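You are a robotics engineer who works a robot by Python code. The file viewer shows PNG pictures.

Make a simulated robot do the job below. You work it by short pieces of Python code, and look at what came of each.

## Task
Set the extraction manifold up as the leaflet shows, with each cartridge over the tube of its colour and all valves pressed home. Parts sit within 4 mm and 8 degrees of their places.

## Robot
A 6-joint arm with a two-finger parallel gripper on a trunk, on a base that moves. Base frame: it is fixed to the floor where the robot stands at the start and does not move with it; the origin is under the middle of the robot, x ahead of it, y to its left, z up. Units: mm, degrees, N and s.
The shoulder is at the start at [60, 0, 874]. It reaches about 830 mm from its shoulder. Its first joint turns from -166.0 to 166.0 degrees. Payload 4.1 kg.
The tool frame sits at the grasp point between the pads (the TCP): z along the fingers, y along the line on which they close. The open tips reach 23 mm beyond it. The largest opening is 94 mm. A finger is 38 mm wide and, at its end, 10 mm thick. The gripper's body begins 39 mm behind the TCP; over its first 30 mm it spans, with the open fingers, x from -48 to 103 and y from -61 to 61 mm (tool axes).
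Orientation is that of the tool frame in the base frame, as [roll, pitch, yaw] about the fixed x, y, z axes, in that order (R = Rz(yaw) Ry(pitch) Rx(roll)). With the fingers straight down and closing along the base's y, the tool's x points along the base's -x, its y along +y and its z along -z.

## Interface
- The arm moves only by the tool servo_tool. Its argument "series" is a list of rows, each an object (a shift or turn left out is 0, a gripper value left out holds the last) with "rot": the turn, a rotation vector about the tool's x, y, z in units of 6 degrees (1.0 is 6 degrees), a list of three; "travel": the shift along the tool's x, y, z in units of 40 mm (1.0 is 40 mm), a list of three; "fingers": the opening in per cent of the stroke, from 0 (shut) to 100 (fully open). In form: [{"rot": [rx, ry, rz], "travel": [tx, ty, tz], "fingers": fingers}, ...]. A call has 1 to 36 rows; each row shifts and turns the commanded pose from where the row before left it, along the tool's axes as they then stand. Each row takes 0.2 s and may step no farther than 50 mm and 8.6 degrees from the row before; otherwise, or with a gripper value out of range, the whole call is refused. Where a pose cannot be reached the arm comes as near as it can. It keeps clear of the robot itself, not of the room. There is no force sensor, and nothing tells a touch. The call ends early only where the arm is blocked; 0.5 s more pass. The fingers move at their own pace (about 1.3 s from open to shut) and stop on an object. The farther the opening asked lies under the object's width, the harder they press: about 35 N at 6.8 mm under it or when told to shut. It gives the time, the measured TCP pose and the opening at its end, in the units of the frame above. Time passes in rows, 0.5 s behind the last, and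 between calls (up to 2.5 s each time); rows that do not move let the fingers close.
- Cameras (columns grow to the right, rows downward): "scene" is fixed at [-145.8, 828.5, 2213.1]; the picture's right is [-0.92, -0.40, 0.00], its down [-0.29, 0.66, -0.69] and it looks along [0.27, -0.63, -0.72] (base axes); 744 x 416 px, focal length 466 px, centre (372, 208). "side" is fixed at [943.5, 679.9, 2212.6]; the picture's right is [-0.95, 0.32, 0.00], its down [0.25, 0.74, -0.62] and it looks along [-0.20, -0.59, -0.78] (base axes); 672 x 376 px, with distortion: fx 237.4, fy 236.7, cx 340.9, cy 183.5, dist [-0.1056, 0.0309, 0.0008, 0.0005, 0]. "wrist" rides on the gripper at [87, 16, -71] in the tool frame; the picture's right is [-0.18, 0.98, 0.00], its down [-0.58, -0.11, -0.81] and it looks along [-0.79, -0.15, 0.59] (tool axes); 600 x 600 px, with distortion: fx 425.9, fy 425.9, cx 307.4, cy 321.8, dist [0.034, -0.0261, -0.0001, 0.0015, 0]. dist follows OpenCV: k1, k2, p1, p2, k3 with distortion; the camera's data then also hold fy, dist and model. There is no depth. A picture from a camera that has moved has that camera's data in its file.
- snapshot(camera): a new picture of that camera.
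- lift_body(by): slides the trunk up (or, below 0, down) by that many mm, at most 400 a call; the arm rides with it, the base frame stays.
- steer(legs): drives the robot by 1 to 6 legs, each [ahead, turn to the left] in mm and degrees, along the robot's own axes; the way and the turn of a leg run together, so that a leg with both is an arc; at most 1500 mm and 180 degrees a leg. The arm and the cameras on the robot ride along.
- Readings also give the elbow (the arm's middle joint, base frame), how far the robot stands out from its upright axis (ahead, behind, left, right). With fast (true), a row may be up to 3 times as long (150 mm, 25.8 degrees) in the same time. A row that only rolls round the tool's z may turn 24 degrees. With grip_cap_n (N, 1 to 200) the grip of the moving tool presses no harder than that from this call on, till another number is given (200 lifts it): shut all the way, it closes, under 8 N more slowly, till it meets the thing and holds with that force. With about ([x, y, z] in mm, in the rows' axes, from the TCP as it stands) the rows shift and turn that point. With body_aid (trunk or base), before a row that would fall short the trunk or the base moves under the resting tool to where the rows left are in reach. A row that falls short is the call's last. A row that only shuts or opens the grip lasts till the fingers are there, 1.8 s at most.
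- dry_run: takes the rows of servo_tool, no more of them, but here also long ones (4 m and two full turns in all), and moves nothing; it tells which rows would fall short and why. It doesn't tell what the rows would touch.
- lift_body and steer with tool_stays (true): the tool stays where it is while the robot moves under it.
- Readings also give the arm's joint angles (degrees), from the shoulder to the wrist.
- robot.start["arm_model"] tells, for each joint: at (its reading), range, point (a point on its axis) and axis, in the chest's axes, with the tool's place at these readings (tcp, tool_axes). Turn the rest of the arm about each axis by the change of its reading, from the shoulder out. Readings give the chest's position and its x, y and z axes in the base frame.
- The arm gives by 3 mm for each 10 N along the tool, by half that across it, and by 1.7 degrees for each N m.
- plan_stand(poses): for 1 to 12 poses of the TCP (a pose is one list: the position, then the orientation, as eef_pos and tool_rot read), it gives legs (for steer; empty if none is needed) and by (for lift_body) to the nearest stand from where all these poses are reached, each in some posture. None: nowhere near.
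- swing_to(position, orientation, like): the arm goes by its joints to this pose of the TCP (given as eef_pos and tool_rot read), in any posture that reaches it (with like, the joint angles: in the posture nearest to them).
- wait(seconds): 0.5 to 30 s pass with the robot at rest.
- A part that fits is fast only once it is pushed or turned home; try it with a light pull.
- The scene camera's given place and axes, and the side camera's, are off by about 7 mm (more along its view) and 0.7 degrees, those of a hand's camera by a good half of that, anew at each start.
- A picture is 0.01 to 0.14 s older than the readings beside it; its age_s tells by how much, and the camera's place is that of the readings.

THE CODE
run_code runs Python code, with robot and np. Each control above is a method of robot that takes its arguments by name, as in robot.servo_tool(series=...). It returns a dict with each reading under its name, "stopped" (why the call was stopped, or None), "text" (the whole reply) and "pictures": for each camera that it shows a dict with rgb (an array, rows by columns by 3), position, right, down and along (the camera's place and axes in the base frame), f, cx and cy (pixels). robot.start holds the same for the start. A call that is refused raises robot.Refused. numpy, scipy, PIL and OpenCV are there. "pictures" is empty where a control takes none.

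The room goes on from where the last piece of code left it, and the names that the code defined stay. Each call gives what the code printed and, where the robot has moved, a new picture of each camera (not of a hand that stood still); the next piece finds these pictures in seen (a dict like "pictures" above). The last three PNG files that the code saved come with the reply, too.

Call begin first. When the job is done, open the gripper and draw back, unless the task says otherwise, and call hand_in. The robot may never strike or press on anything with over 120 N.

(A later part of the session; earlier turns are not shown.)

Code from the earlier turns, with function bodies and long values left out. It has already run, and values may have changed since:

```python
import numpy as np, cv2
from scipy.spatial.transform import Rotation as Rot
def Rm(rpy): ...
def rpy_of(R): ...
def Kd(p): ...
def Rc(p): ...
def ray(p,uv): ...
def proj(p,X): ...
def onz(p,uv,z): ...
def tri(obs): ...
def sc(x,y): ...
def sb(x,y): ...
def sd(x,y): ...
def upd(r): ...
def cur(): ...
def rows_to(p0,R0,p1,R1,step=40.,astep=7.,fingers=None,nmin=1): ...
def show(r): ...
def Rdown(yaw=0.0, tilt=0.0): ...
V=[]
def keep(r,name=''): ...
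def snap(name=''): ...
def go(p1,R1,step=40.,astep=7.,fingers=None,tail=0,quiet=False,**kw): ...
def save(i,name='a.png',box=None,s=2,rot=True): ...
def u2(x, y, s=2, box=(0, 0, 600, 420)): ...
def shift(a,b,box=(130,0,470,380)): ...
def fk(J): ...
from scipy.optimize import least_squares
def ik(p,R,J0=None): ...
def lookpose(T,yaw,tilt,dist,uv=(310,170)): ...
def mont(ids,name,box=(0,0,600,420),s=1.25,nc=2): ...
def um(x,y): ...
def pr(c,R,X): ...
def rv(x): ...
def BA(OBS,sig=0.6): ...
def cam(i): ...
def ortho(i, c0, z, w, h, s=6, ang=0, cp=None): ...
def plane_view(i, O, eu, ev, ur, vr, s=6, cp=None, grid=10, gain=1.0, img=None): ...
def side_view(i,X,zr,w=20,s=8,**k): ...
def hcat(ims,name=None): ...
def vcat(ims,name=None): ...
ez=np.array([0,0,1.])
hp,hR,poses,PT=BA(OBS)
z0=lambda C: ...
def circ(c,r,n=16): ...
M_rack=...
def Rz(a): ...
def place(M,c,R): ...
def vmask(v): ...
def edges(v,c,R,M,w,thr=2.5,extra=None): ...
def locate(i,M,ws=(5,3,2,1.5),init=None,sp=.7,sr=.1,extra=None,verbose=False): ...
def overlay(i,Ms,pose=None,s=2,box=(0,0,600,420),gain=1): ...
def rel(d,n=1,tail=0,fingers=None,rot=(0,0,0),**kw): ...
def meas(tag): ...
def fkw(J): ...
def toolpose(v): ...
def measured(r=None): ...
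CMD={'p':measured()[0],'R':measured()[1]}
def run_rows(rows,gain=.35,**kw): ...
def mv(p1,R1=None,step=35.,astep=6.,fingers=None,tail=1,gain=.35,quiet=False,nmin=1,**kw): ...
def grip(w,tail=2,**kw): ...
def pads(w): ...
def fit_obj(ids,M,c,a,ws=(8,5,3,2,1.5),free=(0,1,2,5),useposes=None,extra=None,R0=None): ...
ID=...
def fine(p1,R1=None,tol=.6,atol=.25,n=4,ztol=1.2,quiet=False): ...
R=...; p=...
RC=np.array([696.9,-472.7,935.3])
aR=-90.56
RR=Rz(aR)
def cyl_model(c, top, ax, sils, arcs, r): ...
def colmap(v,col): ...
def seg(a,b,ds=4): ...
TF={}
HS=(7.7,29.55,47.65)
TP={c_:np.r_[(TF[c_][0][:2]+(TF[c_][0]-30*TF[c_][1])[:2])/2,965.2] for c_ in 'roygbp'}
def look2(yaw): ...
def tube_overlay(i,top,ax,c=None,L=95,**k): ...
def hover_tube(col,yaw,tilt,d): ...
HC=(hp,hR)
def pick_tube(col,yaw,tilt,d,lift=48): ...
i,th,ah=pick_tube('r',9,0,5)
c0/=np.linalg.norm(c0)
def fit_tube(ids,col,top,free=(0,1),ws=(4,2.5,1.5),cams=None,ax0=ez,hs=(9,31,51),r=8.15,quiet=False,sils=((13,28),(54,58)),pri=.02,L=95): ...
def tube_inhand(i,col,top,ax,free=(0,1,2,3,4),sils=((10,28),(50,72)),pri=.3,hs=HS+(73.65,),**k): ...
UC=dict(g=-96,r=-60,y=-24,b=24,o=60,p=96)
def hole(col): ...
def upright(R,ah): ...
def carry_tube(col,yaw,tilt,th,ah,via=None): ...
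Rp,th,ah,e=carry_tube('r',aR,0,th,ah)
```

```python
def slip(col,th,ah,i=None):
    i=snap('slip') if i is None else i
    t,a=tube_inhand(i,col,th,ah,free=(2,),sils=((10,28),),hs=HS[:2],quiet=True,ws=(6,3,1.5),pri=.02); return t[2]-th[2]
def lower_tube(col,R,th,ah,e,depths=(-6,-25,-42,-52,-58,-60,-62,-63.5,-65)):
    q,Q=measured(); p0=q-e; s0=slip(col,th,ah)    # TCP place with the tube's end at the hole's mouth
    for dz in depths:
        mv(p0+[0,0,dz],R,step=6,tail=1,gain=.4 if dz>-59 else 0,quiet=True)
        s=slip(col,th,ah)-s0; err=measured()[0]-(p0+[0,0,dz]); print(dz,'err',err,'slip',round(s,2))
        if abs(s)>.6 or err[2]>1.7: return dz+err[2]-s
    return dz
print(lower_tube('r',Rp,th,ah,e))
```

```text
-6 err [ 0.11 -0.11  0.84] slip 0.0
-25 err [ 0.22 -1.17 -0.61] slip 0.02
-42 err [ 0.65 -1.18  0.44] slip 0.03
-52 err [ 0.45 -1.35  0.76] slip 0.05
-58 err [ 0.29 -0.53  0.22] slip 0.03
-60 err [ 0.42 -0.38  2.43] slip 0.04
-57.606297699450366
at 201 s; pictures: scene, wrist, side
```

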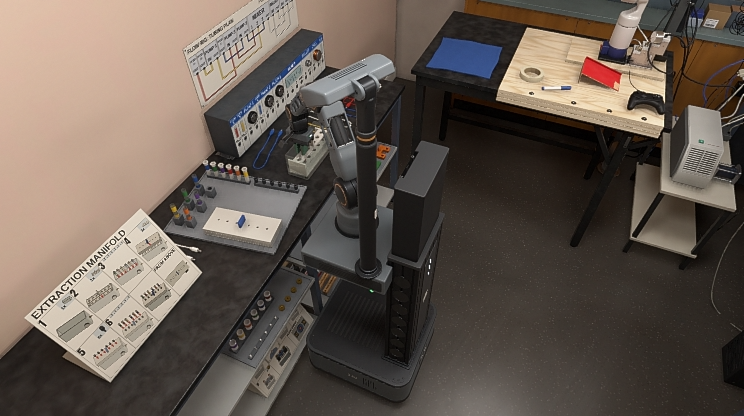

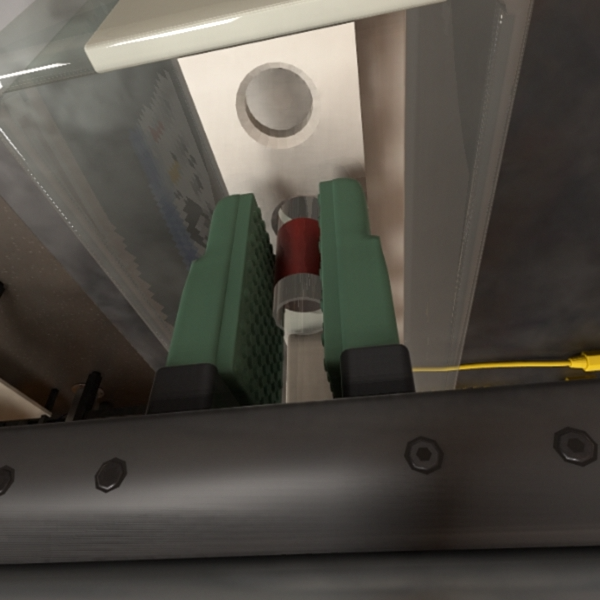

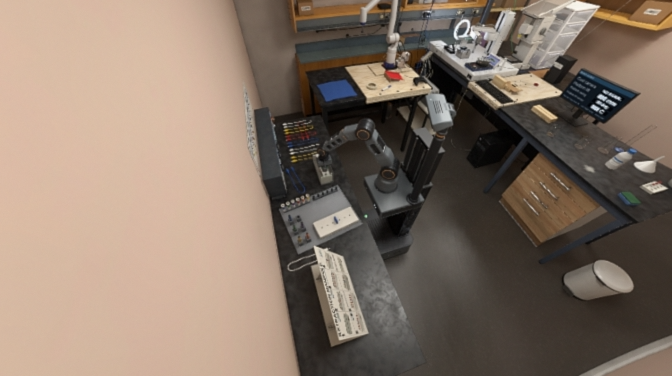

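```python
def release(R,w=26,up=45,back=1.5):
    p=CMD['p']+[0,0,back]; mv(p,R,tail=1,gain=0,quiet=True); grip(w,tail=2)
    mv(p+[0,0,up],R,step=10,tail=1,quiet=True,gain=0)
def check_tube(col):
    i=snap('placed '+col); t,a=fit_tube([i],col,np.r_[hole(col)[:2],972.5],hs=HS[:2],r=8.03,sils=((11,27),),free=(0,1),quiet=True); print('placed',col,t-np.r_[hole(col)[:2],972.5]); return i
release(Rp); i=check_tube('r'); save(i,'b.png',box=(0,0,600,420))
def to_tray(yaw0):
    mv(CMD['p']+[0,0,50],step=25,tail=0,quiet=True,gain=0)
    mv([800,-250,1100],Rdown((yaw0+10)/2,0),fingers=36,tail=0,quiet=True,gain=0)
to_tray(aR)
i,t=hover_tube('p',9,0,5)
if np.linalg.norm(t-TP['p'])<2.5:
    i,th,ah=pick_tube('p',9,0,5); th,ah=tube_inhand(i,'p',th,ah)
    tube_overlay(i,th,ah,c=HC).save('a.png')
```

```text
grip 26.5 t 202.3 e [-0.16 -0.42 -0.03]
placed r [0.48 0.08 0.  ]
t 210.5 at [ 940.    -40.31 1007.36] err [-0.17  0.68  0.16] aerr [-0.16 -0.2   0.07] grip 34.1 trunk 47.0
p n 72 med 0.19 top [944.46 -40.37 965.2 ] bottom [944.46 -40.37 870.2 ] h [ 7.7  29.55 47.65]
off [-0.65 -0.16  0.  ]
fine 3 t 213.5 err [ 0.06 -0.42  0.79] aerr [-0.16 -0.16  0.11]
off [-0.23  0.54  0.  ]
grip 15.3 t 215.7 e [ 0.03 -0.31  0.32]
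expected [-4.94  0.24  1.57]
p n 34 med 0.12 top [-4.56  0.36  1.45] bottom [-4.3   0.   96.45] h [ 7.7  29.55 47.65 73.65]
t 217.4 at [ 940.08  -40.05 1013.93] err [-0.09  0.95 -0.27] aerr [-0.17 -0.09  0.17] grip 15.3 trunk 47.0
p n 50 med 0.08 top [-4.33  0.37  1.24] bottom [-4.27  0.11 96.24] h [ 7.7  29.55 47.65 73.65]
p n 74 med 0.12 top [-4.79  0.24  1.71] bottom [-4.45  0.11 96.71] h [ 7.7  29.55 47.65 73.65]
at 217 s; pictures: scene, wrist, side, b.png, a.png
```

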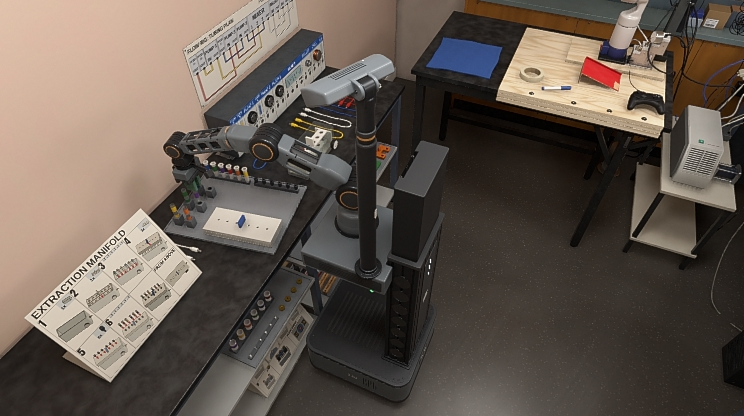

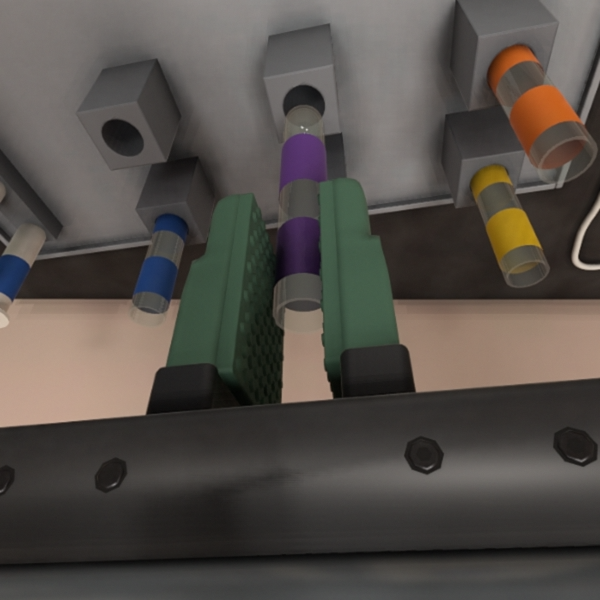

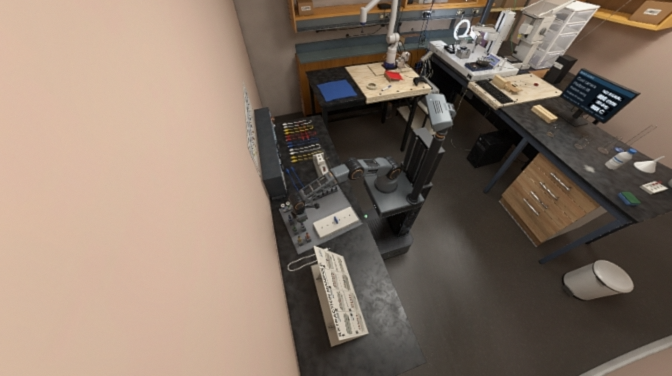

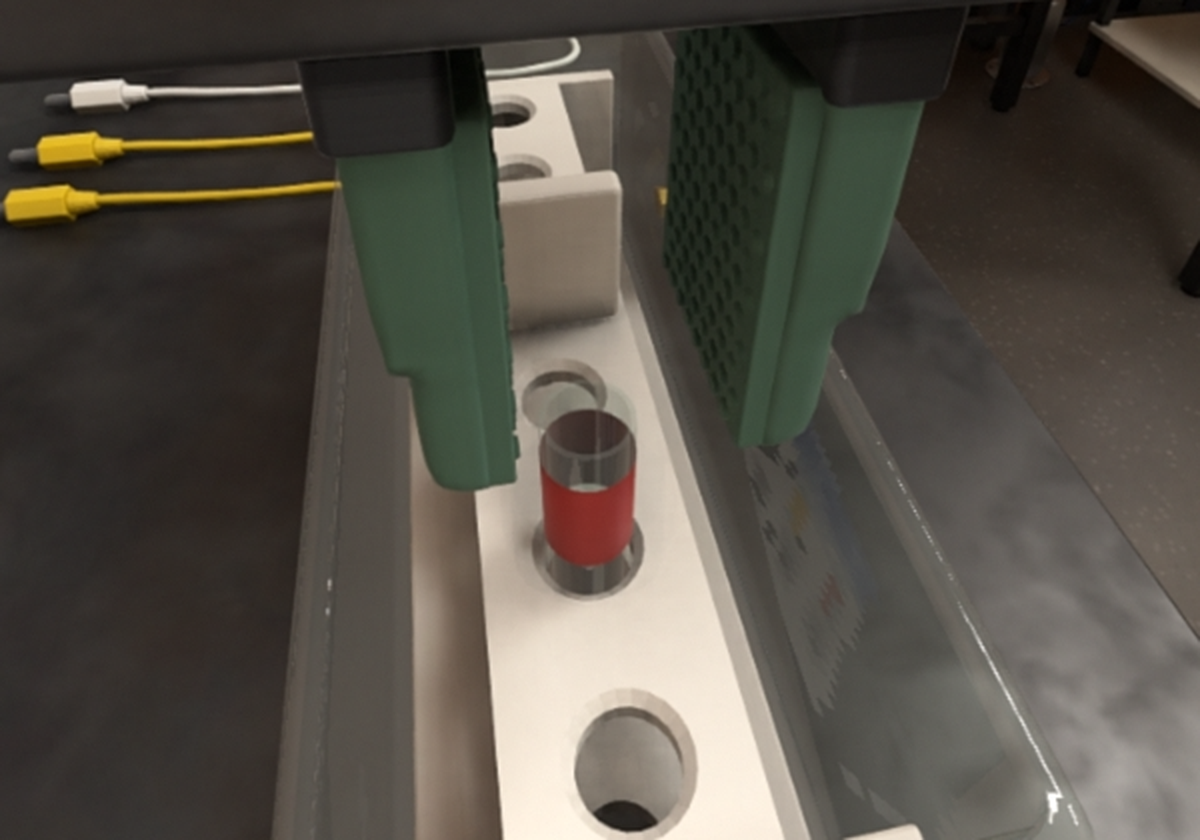

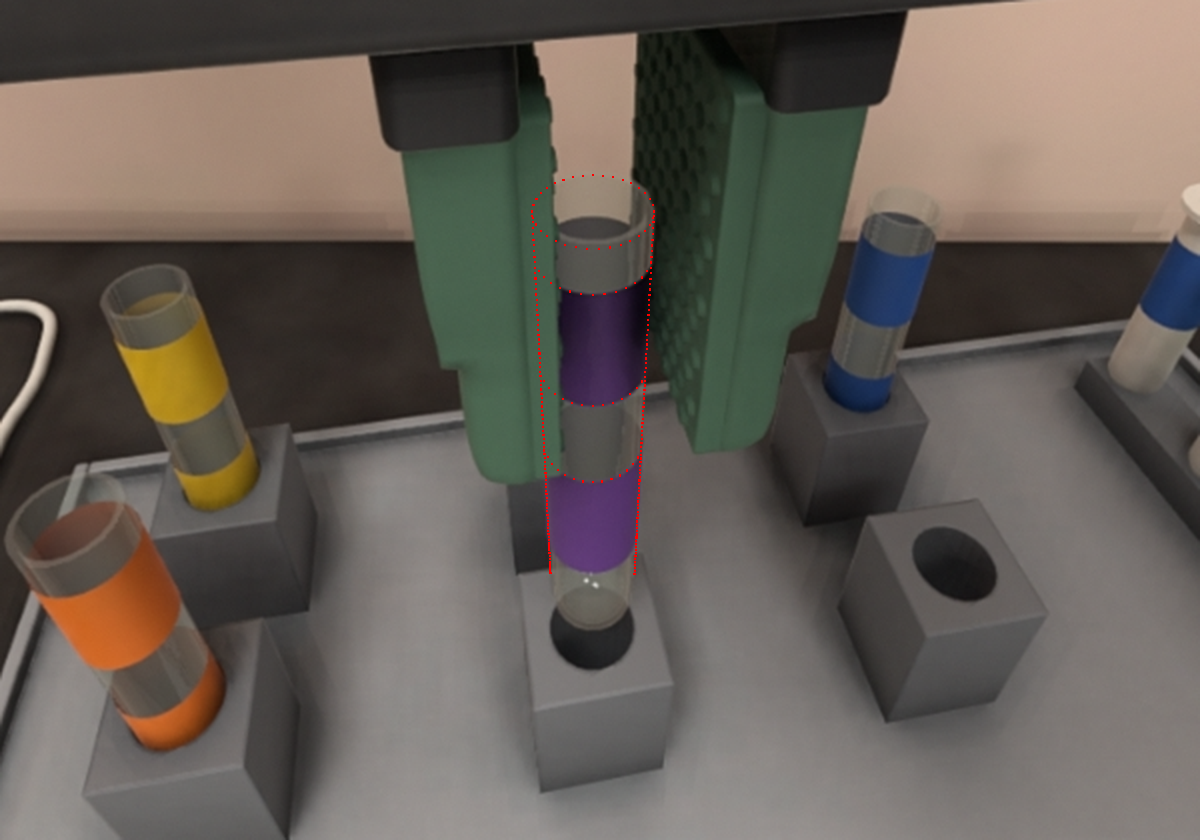

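```python
def put_tube(col,yaw,tilt,th,ah):
    R,th,ah,e=carry_tube(col,yaw,tilt,th,ah)
    if np.linalg.norm(e[:2])>1.6: raise Exception('aim off')
    d=lower_tube(col,R,th,ah,e,depths=(-6,-25,-44,-54,-57.5,-59.5,-61)); print('depth',d)
    if d>-56: raise Exception('stopped high')
    release(R); i=check_tube(col); save(i,'b.png',box=(0,0,600,420),s=1.5)
def get_tube(col,yaw,tilt,d):
    i,t=hover_tube(col,yaw,tilt,d)
    if np.linalg.norm(t-TP[col])>2.5: raise Exception('moved')
    i,th,ah=pick_tube(col,yaw,tilt,d); th,ah=tube_inhand(i,col,th,ah)
    tube_overlay(i,th,ah,c=HC,s=1.5).save('c.png'); return th,ah
put_tube('p',aR,0,th,ah)
to_tray(aR); th,ah=get_tube('o',9,0,5)
```

```text
fine 0 t 225.4 err [-0.23 -0.02  0.47] aerr [-0.25 -0.2   0.09]
p n 73 med 0.19 top [-3.84  0.38  0.75] bottom [-4.17  0.1  95.75] h [ 7.7  29.55 47.65 73.65]
fit n 73 med 0.35 c [ 697.52 -472.56  935.3 ] rot [  0.     0.   -90.59]
tube end - hole [-0.57 -0.15 10.39] axis [-0.    0.01  1.  ]
-6 err [-0.84 -0.3   0.18] slip 0.0
-25 err [-0.14  0.62  0.52] slip 0.0
-44 err [0.44 1.35 0.65] slip -0.03
-54 err [-0.68  0.58 -0.3 ] slip 0.0
-57.5 err [-0.61  0.62  0.8 ] slip -0.0
-59.5 err [-0.2   0.17  3.13] slip 0.01
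depth -56.375128043438394
grip 25.9 t 232.2 e [ 0.11  0.94 -0.49]
placed p [0.09 0.12 0.  ]
t 241.3 at [ 929.47   37.09 1006.59] err [ 1.67 -1.38 -0.61] aerr [-0.06 -0.01  0.15] grip 34.0 trunk 47.0
o n 85 med 0.23 top [932.17  38.77 965.2 ] bottom [932.17  38.77 870.2 ] h [ 7.7  29.55 47.65]
off [-0.57 -0.48  0.  ]
fine 0 t 242.8 err [-0.38 -0.58  0.58] aerr [-0.08  0.08  0.12]
off [-0.58 -0.07  0.  ]
grip 15.4 t 244.7 e [-0.35  0.48 -0.07]
expected [-5.24 -0.3   1.19]
o n 44 med 0.15 top [-4.61  0.37  1.33] bottom [-4.95  0.03 96.33] h [ 7.7  29.55 47.65 73.65]
t 246.4 at [ 927.76   37.81 1014.29] err [ 0.09 -0.45 -0.11] aerr [-0.08  0.08  0.18] grip 15.4 trunk 47.0
o n 54 med 0.11 top [-4.27  0.29  0.98] bottom [-4.77  0.39 95.97] h [ 7.7  29.55 47.65 73.65]
o n 77 med 0.12 top [-4.11  0.3   0.81] bottom [-4.71  0.42 95.81] h [ 7.7  29.55 47.65 73.65]
at 246 s; pictures: scene, wrist, side, a.png, b.png, c.png
```

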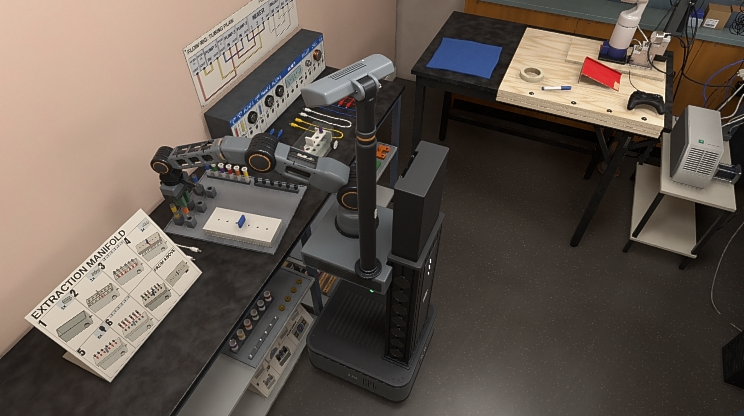

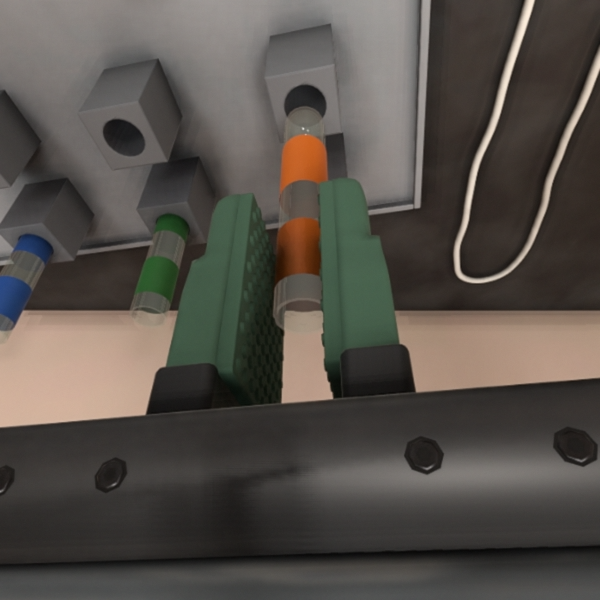

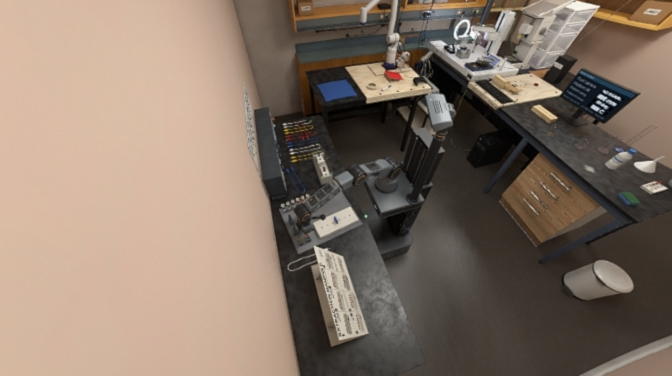

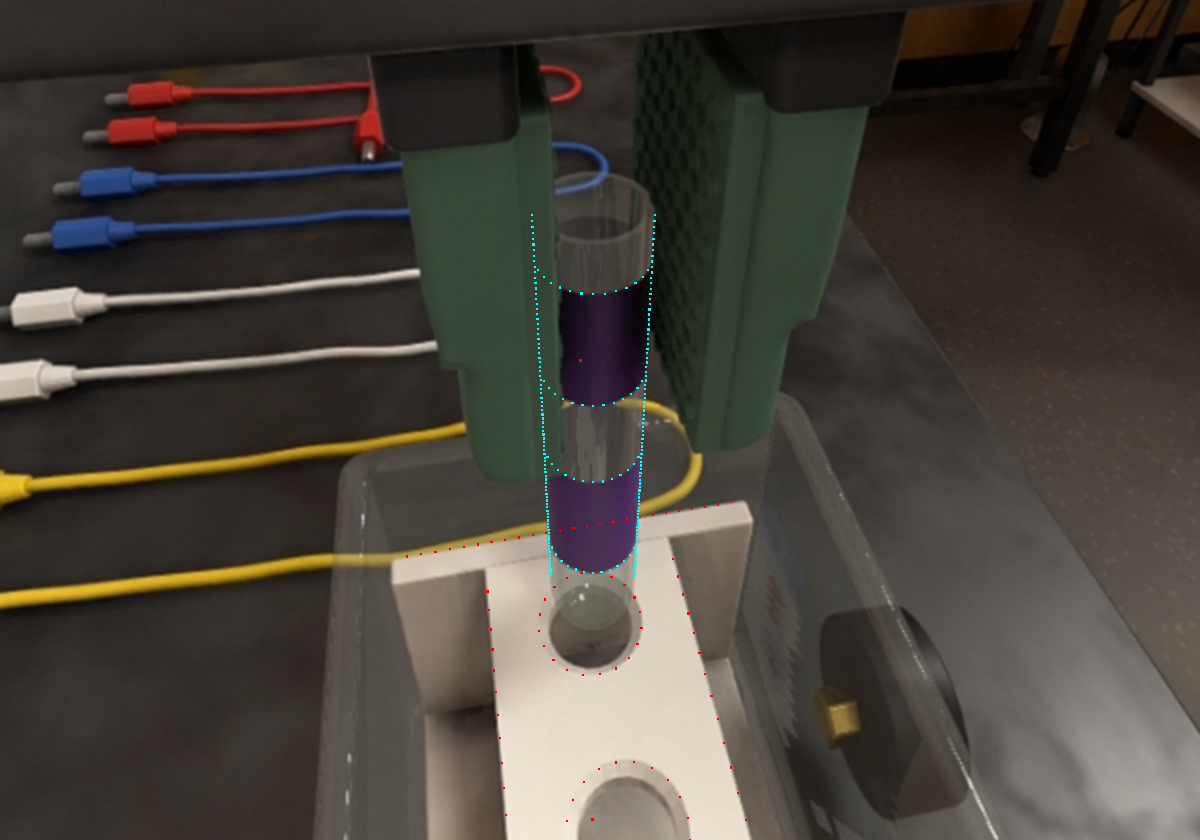

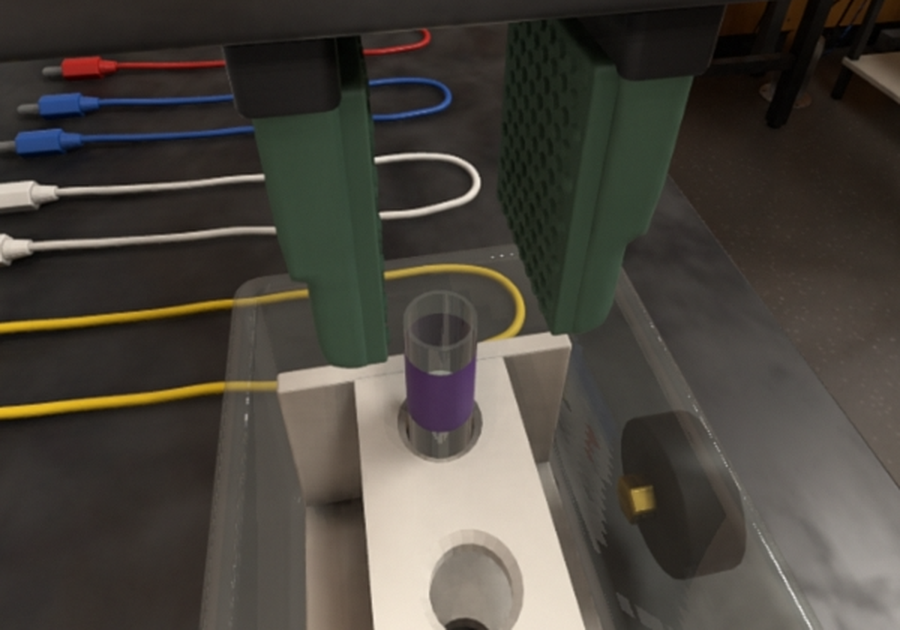

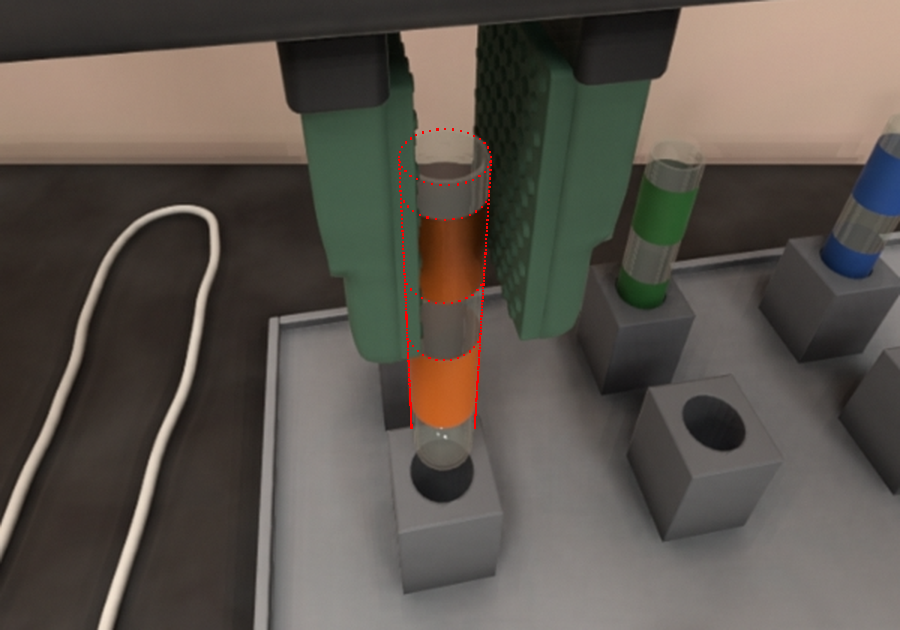

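```python
put_tube('o',aR,0,th,ah)
to_tray(aR)
R=Rdown(17,10); p=TP['y']-8*look2(17)
for dz,dx in ((85,-15),(42,0),(1,0),(49,0),(95,-12)): print(dz,ik(p+[dx,0,dz],R))
```

```text
fine 2 t 256.3 err [-0.4  -0.4   0.04] aerr [-0.14  0.26 -0.11]
o n 80 med 0.15 top [-4.6   0.33  1.31] bottom [-4.96  0.23 96.3 ] h [ 7.7  29.55 47.65 73.65]
fit n 86 med 0.25 c [ 697.28 -472.1   935.3 ] rot [  0.     0.   -90.83]
tube end - hole [-1.02 -1.65  8.64] axis [ 0.01 -0.    1.  ]
Traceback (most recent call last):
  File "code47", line 2, in <module>
    put_tube('o',aR,0,th,ah)
    ~~~~~~~~^^^^^^^^^^^^^^^^
  File "code46", line 4, in put_tube
    if np.linalg.norm(e[:2])>1.6: raise Exception('aim off')
                                  ^^^^^^^^^^^^^^^^^^^^^^^^^^
Exception: aim off
at 256 s; pictures: scene, wrist, side, a.png
```

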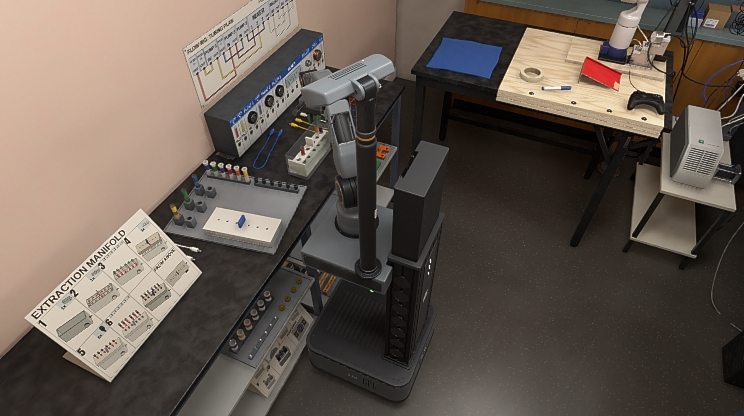

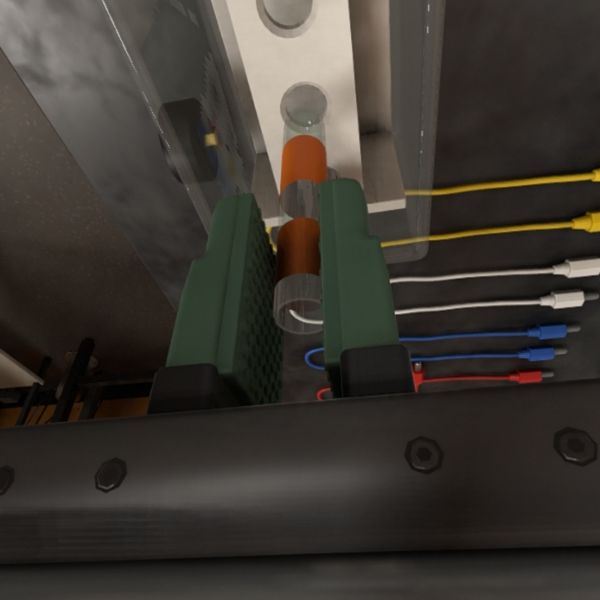

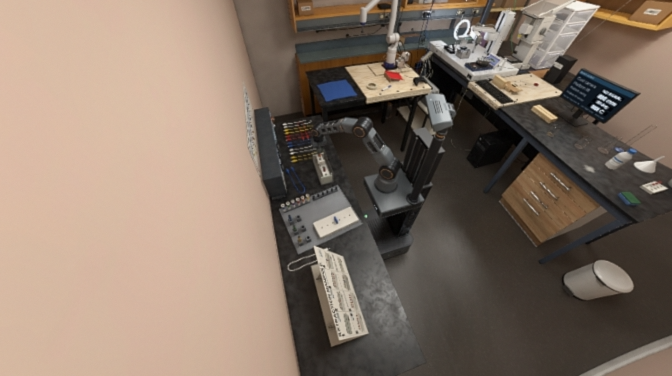

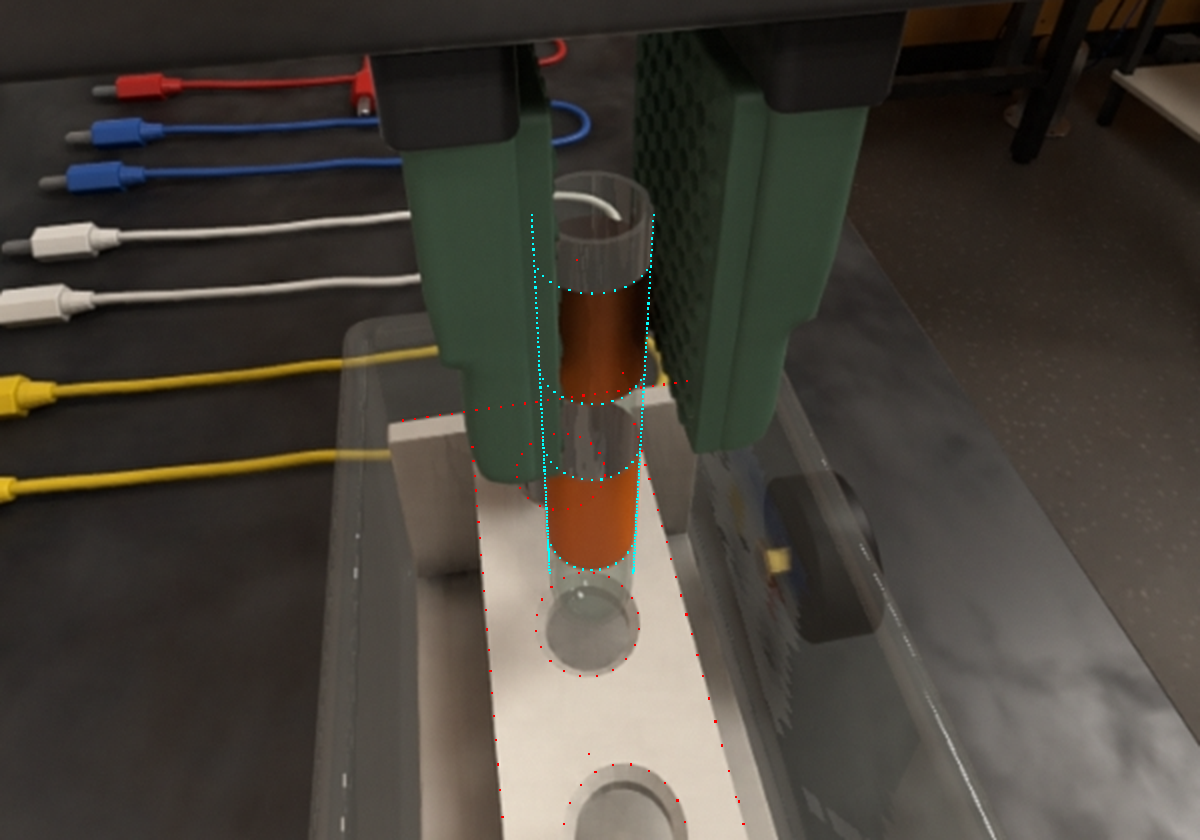

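```python
def aim_tube(col,R,th,ah,n=4):
    for k in range(n):
        i=snap('over '+col); t2,a2=tube_inhand(i,col,th,ah,quiet=True)
        c,Rr=fit_obj([i],M_rack,RC,aR,free=(0,1,5),ws=(4,2,1.5))
        pp,Q=toolpose(V[i]); e=pp+Q@(t2-95*a2)-(c+Rr@np.array([UC[col],0,0])); print('aim',e)
        if np.linalg.norm(e[:2])<.9 or k==n-1 or np.linalg.norm(e[:2])>4: break
        mv(CMD['p']-.85*np.r_[e[:2],0],tail=2,gain=0,quiet=True)
    M=cyl_model(cam(i)[0],pp+Q@t2,Q@a2,[(0,88)],list(HS)+[73.65],8.03)
    overlay(i,[place(M_rack,c,Rr),M],s=1.5).save('a.png')
    return t2,a2,e
def finish_tube(col,R,th,ah):
    th,ah,e=aim_tube(col,R,th,ah)
    if np.linalg.norm(e[:2])>1.5: raise Exception('aim off')
    CMD['p']=(CMD['p']+measured()[0])/2
    d=lower_tube(col,CMD['R'],th,ah,e,depths=(-6,-25,-44,-54,-57.5,-59.5,-61)); print('depth',d)
    if d>-55.5: raise Exception('stopped high')
    release(CMD['R']); i=check_tube(col); save(i,'b.png',box=(0,0,600,420),s=1.5)
def put_tube(col,yaw,tilt,th,ah):
    R,th,ah,e=carry_tube(col,yaw,tilt,th,ah); finish_tube(col,R,th,ah)
finish_tube('o',CMD['R'],th,ah)
to_tray(aR)
R=Rdown(17,10); p=TP['y']-8*look2(17)
for dz,dx in ((85,-15),(42,0),(1,0),(49,0),(95,-12)): print(dz,ik(p+[dx,0,dz],R))
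```

```text
fit n 85 med 0.25 c [ 697.28 -472.1   935.3 ] rot [  0.     0.   -90.83]
aim [-1.01 -1.66  8.61]
fit n 82 med 0.28 c [ 697.49 -471.8   935.3 ] rot [  0.     0.   -90.68]
aim [-0.63 -0.34  8.56]
-6 err [ 0.12  0.01 -0.18] slip 0.0
-25 err [ 0.17  0.69 -0.27] slip -0.01
-44 err [-0.55 -1.02 -0.51] slip 0.01
-54 err [ 0.17 -0.52 -0.38] slip 0.03
-57.5 err [-0.72 -0.32  0.49] slip 0.03
-59.5 err [-0.22 -0.17  2.18] slip 0.03
depth -57.35150072770504
grip 26.1 t 264.4 e [ 0.14 -0.44 -0.25]
placed o [0.96 0.17 0.  ]
85 (array([-19. ,  57.4,   0. ,  43. ,  -0.2,  69.6,   1. ]), 0.0)
42 (array([-18.6,  64.5,   0. ,  37.1,  -0.1,  68.4,   0.5]), 0.0)
1 (array([-18.6,  66.9,   0. ,  39.6,  -0.1,  63.5,   0.5]), 0.0)
49 (array([-18.6,  64.3,   0. ,  36.4,  -0.1,  69.4,   0.5]), 0.0)
95 (array([-18.9,  58.3,   0. ,  39.7,  -0.2,  72. ,   0.9]), 0.0)
at 269 s; pictures: scene, wrist, side, a.png, b.png
```

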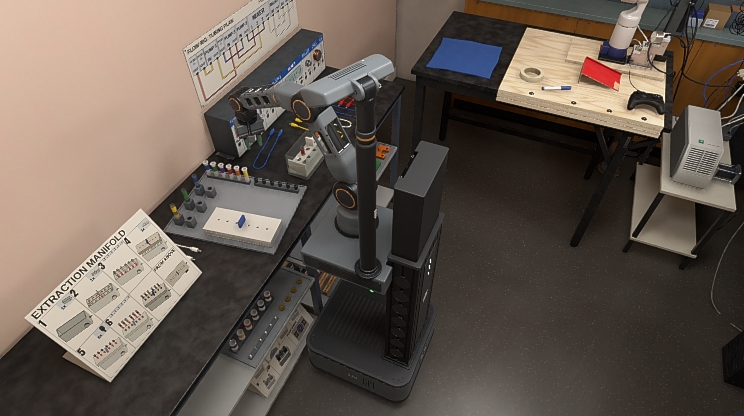

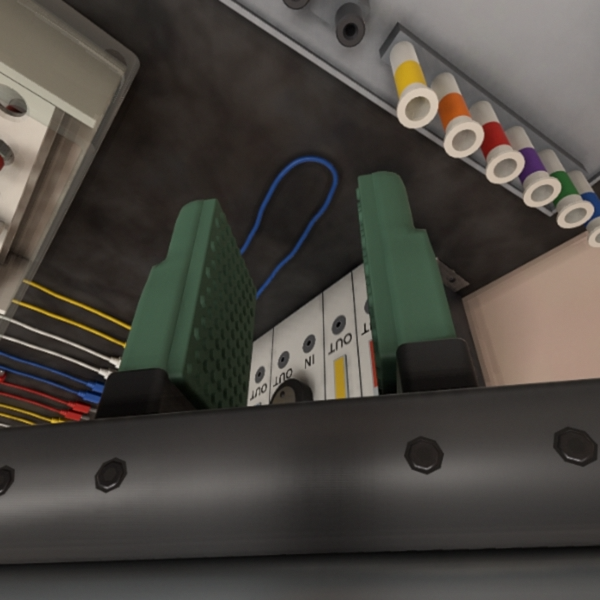

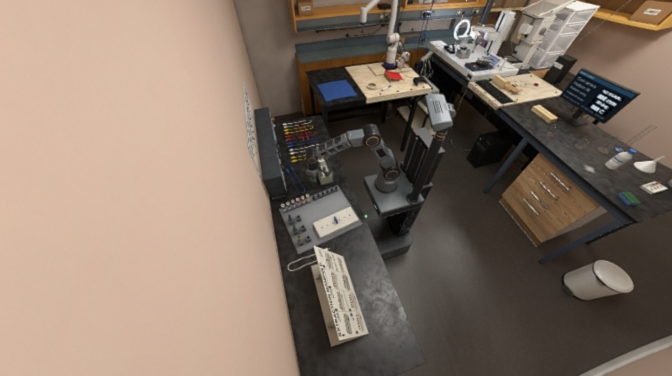

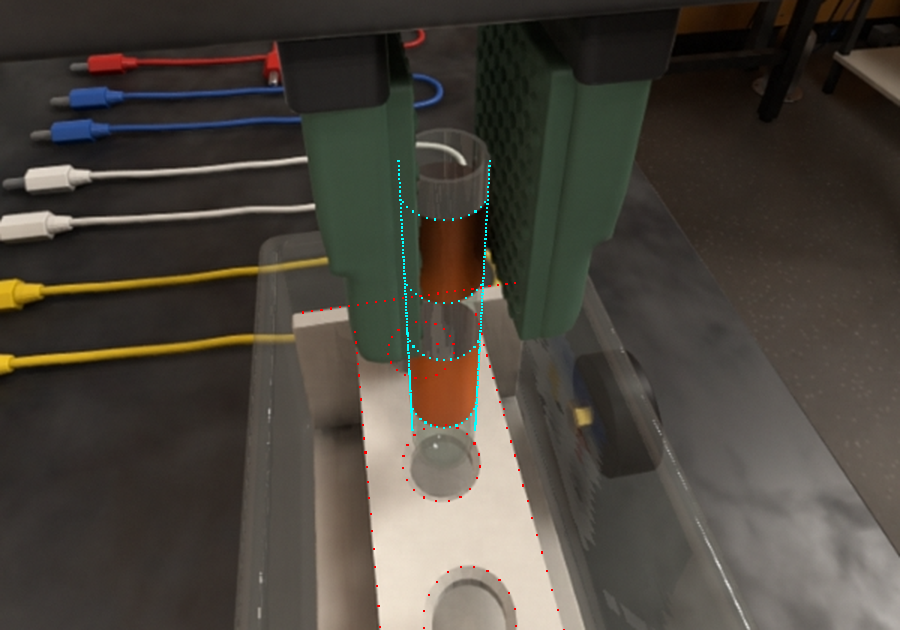

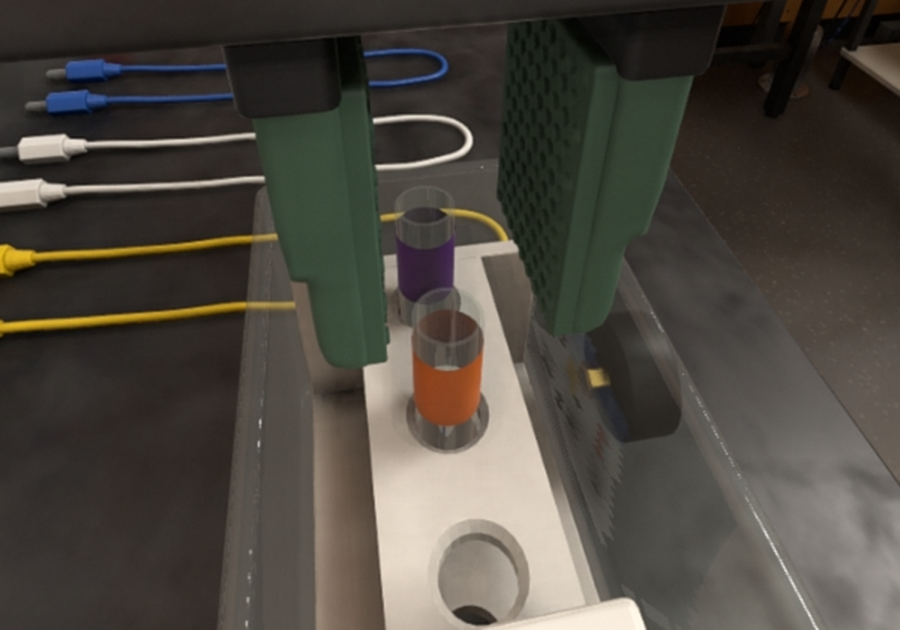

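```python
RC=np.array([697.3,-472.4,935.3])
th,ah=get_tube('y',17,10,8)
R,th,ah,e=carry_tube('y',aR,10,th,ah)
th,ah,e=aim_tube('y',R,th,ah)
```

```text
t 272.9 at [ 973.48   45.53 1006.49] err [-1.2   0.88 -0.71] aerr [-0.13  0.17 -0.04] grip 34.1 trunk 47.0
y n 85 med 0.2 top [982.16  46.59 965.2 ] bottom [982.16  46.59 870.2 ] h [ 7.7  29.55 47.65]
off [-0.17 -0.41  0.  ]
fine 3 t 275.8 err [ 0.28 -0.21 -0.13] aerr [-0.07 -0.02 -0.16]
off [-1.76 -0.41  0.  ]
grip 14.8 t 278.0 e [-0.01 -0.18 -0.26]
expected [-7.92  0.21  2.19]
y n 54 med 0.15 top [-4.99  0.48  1.12] bottom [ 9.77  0.26 94.97] h [ 7.7  29.55 47.65 73.65]
t 279.7 at [ 974.62   44.28 1013.92] err [-0.06 -0.38 -0.28] aerr [-0.08 -0.02 -0.18] grip 14.8 trunk 47.0
y n 68 med 0.14 top [-5.56  0.49  1.66] bottom [ 9.99  0.27 95.38] h [ 7.7  29.55 47.65 73.65]
y n 92 med 0.1 top [-5.66  0.48  1.76] bottom [ 9.97  0.26 95.47] h [ 7.7  29.55 47.65 73.65]
fine 2 t 289.2 err [-0.03 -0.46  0.2 ] aerr [ 0.21 -0.11 -0.1 ]
y n 92 med 0.11 top [-6.12  0.26  2.2 ] bottom [ 9.84  0.27 95.85] h [ 7.7  29.55 47.65 73.65]
fit n 68 med 0.31 c [ 697.46 -472.3   935.3 ] rot [  0.     0.   -90.42]
tube end - hole [-0.3  -0.53  8.71] axis [-0.   -0.01  1.  ]
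fit n 68 med 0.29 c [ 697.39 -472.3   935.3 ] rot [  0.     0.   -90.55]
aim [-0.35 -0.56  8.6 ]
at 289 s; pictures: scene, wrist, side, c.png, a.png
```

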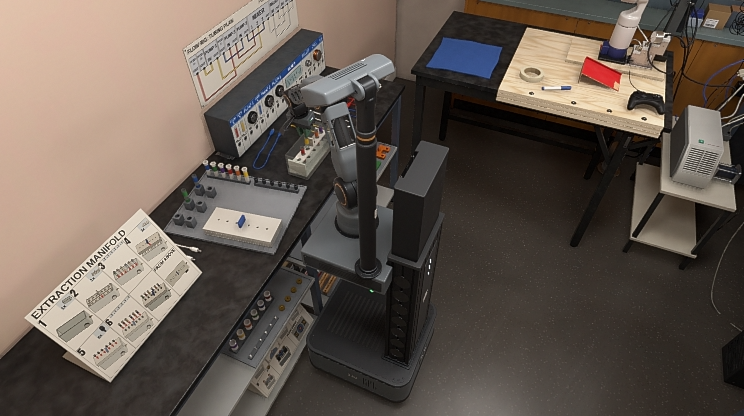

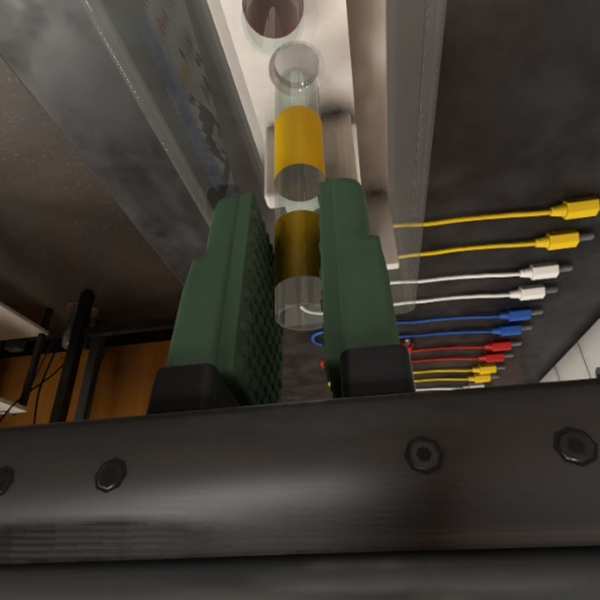

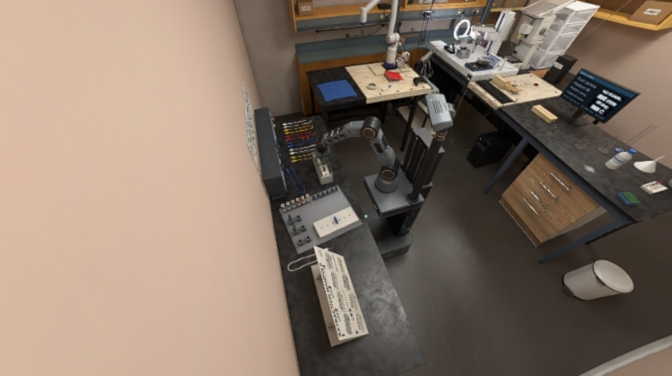

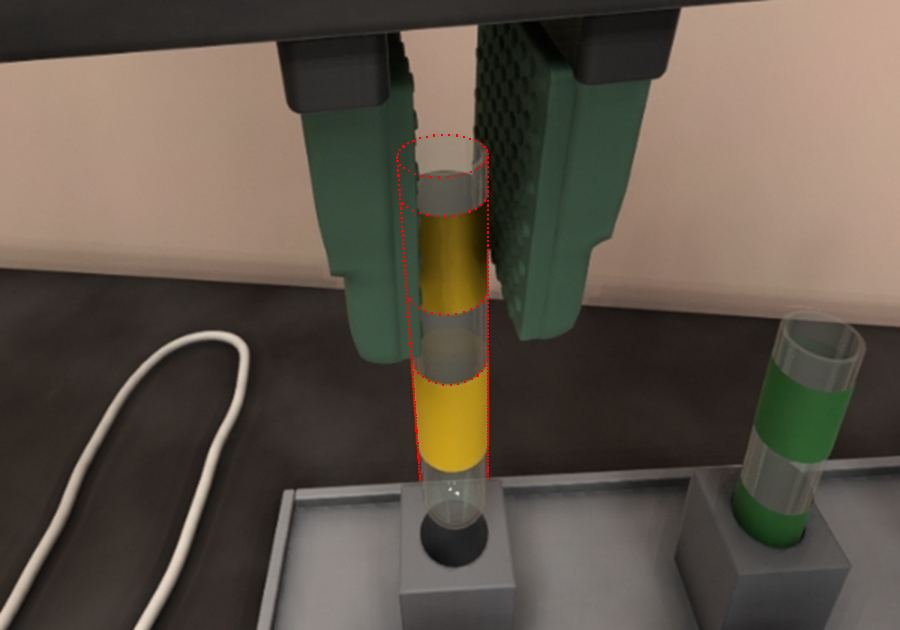

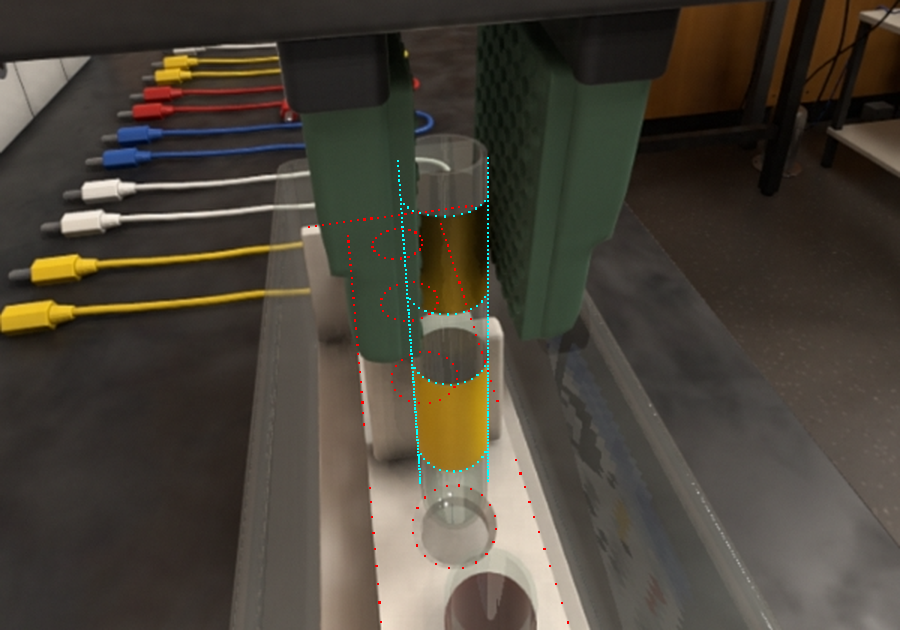

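```python
finish_tube('y',CMD['R'],th,ah)
to_tray(aR)
th,ah=get_tube('g',10,10,9)
R,th,ah,e=carry_tube('g',aR+180,10,th,ah)
th,ah,e=aim_tube('g',R,th,ah)
```

```text
fit n 66 med 0.28 c [ 697.39 -472.3   935.3 ] rot [  0.     0.   -90.54]
aim [-0.33 -0.53  8.67]
-6 err [-0.29  0.4  -2.04] slip 0.08
-25 err [-0.33  0.41 -1.82] slip 0.1
-44 err [ 0.45 -0.51 -0.75] slip 0.03
-54 err [ 0.06  0.1  -1.09] slip 0.06
-57.5 err [ 0.01 -0.41  1.21] slip 0.09
-59.5 err [ 0.54 -0.38  1.91] slip 0.13
depth -57.715648540229324
grip 26.1 t 296.4 e [ 0.13 -0.23  0.87]
placed y [ 0.61 -1.28  0.  ]
t 304.3 at [ 986.73  -33.95 1007.51] err [0.77 0.01 0.31] aerr [-0.16 -0.23 -0.06] grip 34.0 trunk 47.0
g n 80 med 0.23 top [994.35 -32.02 965.2 ] bottom [994.35 -32.02 870.2 ] h [ 7.7  29.55 47.65]
off [-0.47  0.38  0.  ]
fine 1 t 306.4 err [-0.19 -0.   -0.47] aerr [-0.12 -0.16 -0.14]
off [-1.77  0.51  0.  ]
grip 15.1 t 308.6 e [ 0.3  -0.02  0.35]
expected [-8.54  0.08  2.74]
g n 38 med 0.15 top [-8.75  0.14  3.5 ] bottom [ 8.97  0.66 96.83] h [ 7.7  29.55 47.65 73.65]
t 310.3 at [ 985.29  -34.09 1014.7 ] err [-0.67 -0.13  0.5 ] aerr [-0.18 -0.23 -0.11] grip 15.1 trunk 47.0
g n 61 med 0.17 top [-6.85  0.49  1.58] bottom [ 8.8   0.64 95.28] h [ 7.7  29.55 47.65 73.65]
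g n 86 med 0.17 top [-6.86  0.38  1.6 ] bottom [ 8.76  0.77 95.3 ] h [ 7.7  29.55 47.65 73.65]
fine 1 t 317.9 err [ 0.5  -0.17  0.7 ] aerr [-0.11  0.04 -0.01]
g n 67 med 0.18 top [-6.25  0.46  1.28] bottom [ 8.51  0.68 95.12] h [ 7.7  29.55 47.65 73.65]
fit n 55 med 0.45 c [ 695.26 -473.33  935.3 ] rot [  0.     0.   -91.93]
tube end - hole [0.01 0.83 9.84] axis [-0.   -0.01  1.  ]
fit n 56 med 0.4 c [ 696.08 -473.55  935.3 ] rot [  0.     0.   -91.44]
aim [0.07 0.93 9.7 ]
fit n 56 med 0.23 c [ 697.29 -473.96  935.3 ] rot [  0.     0.   -90.64]
aim [-0.33 -0.03  9.92]
at 319 s; pictures: scene, wrist, side, b.png, c.png, a.png
```

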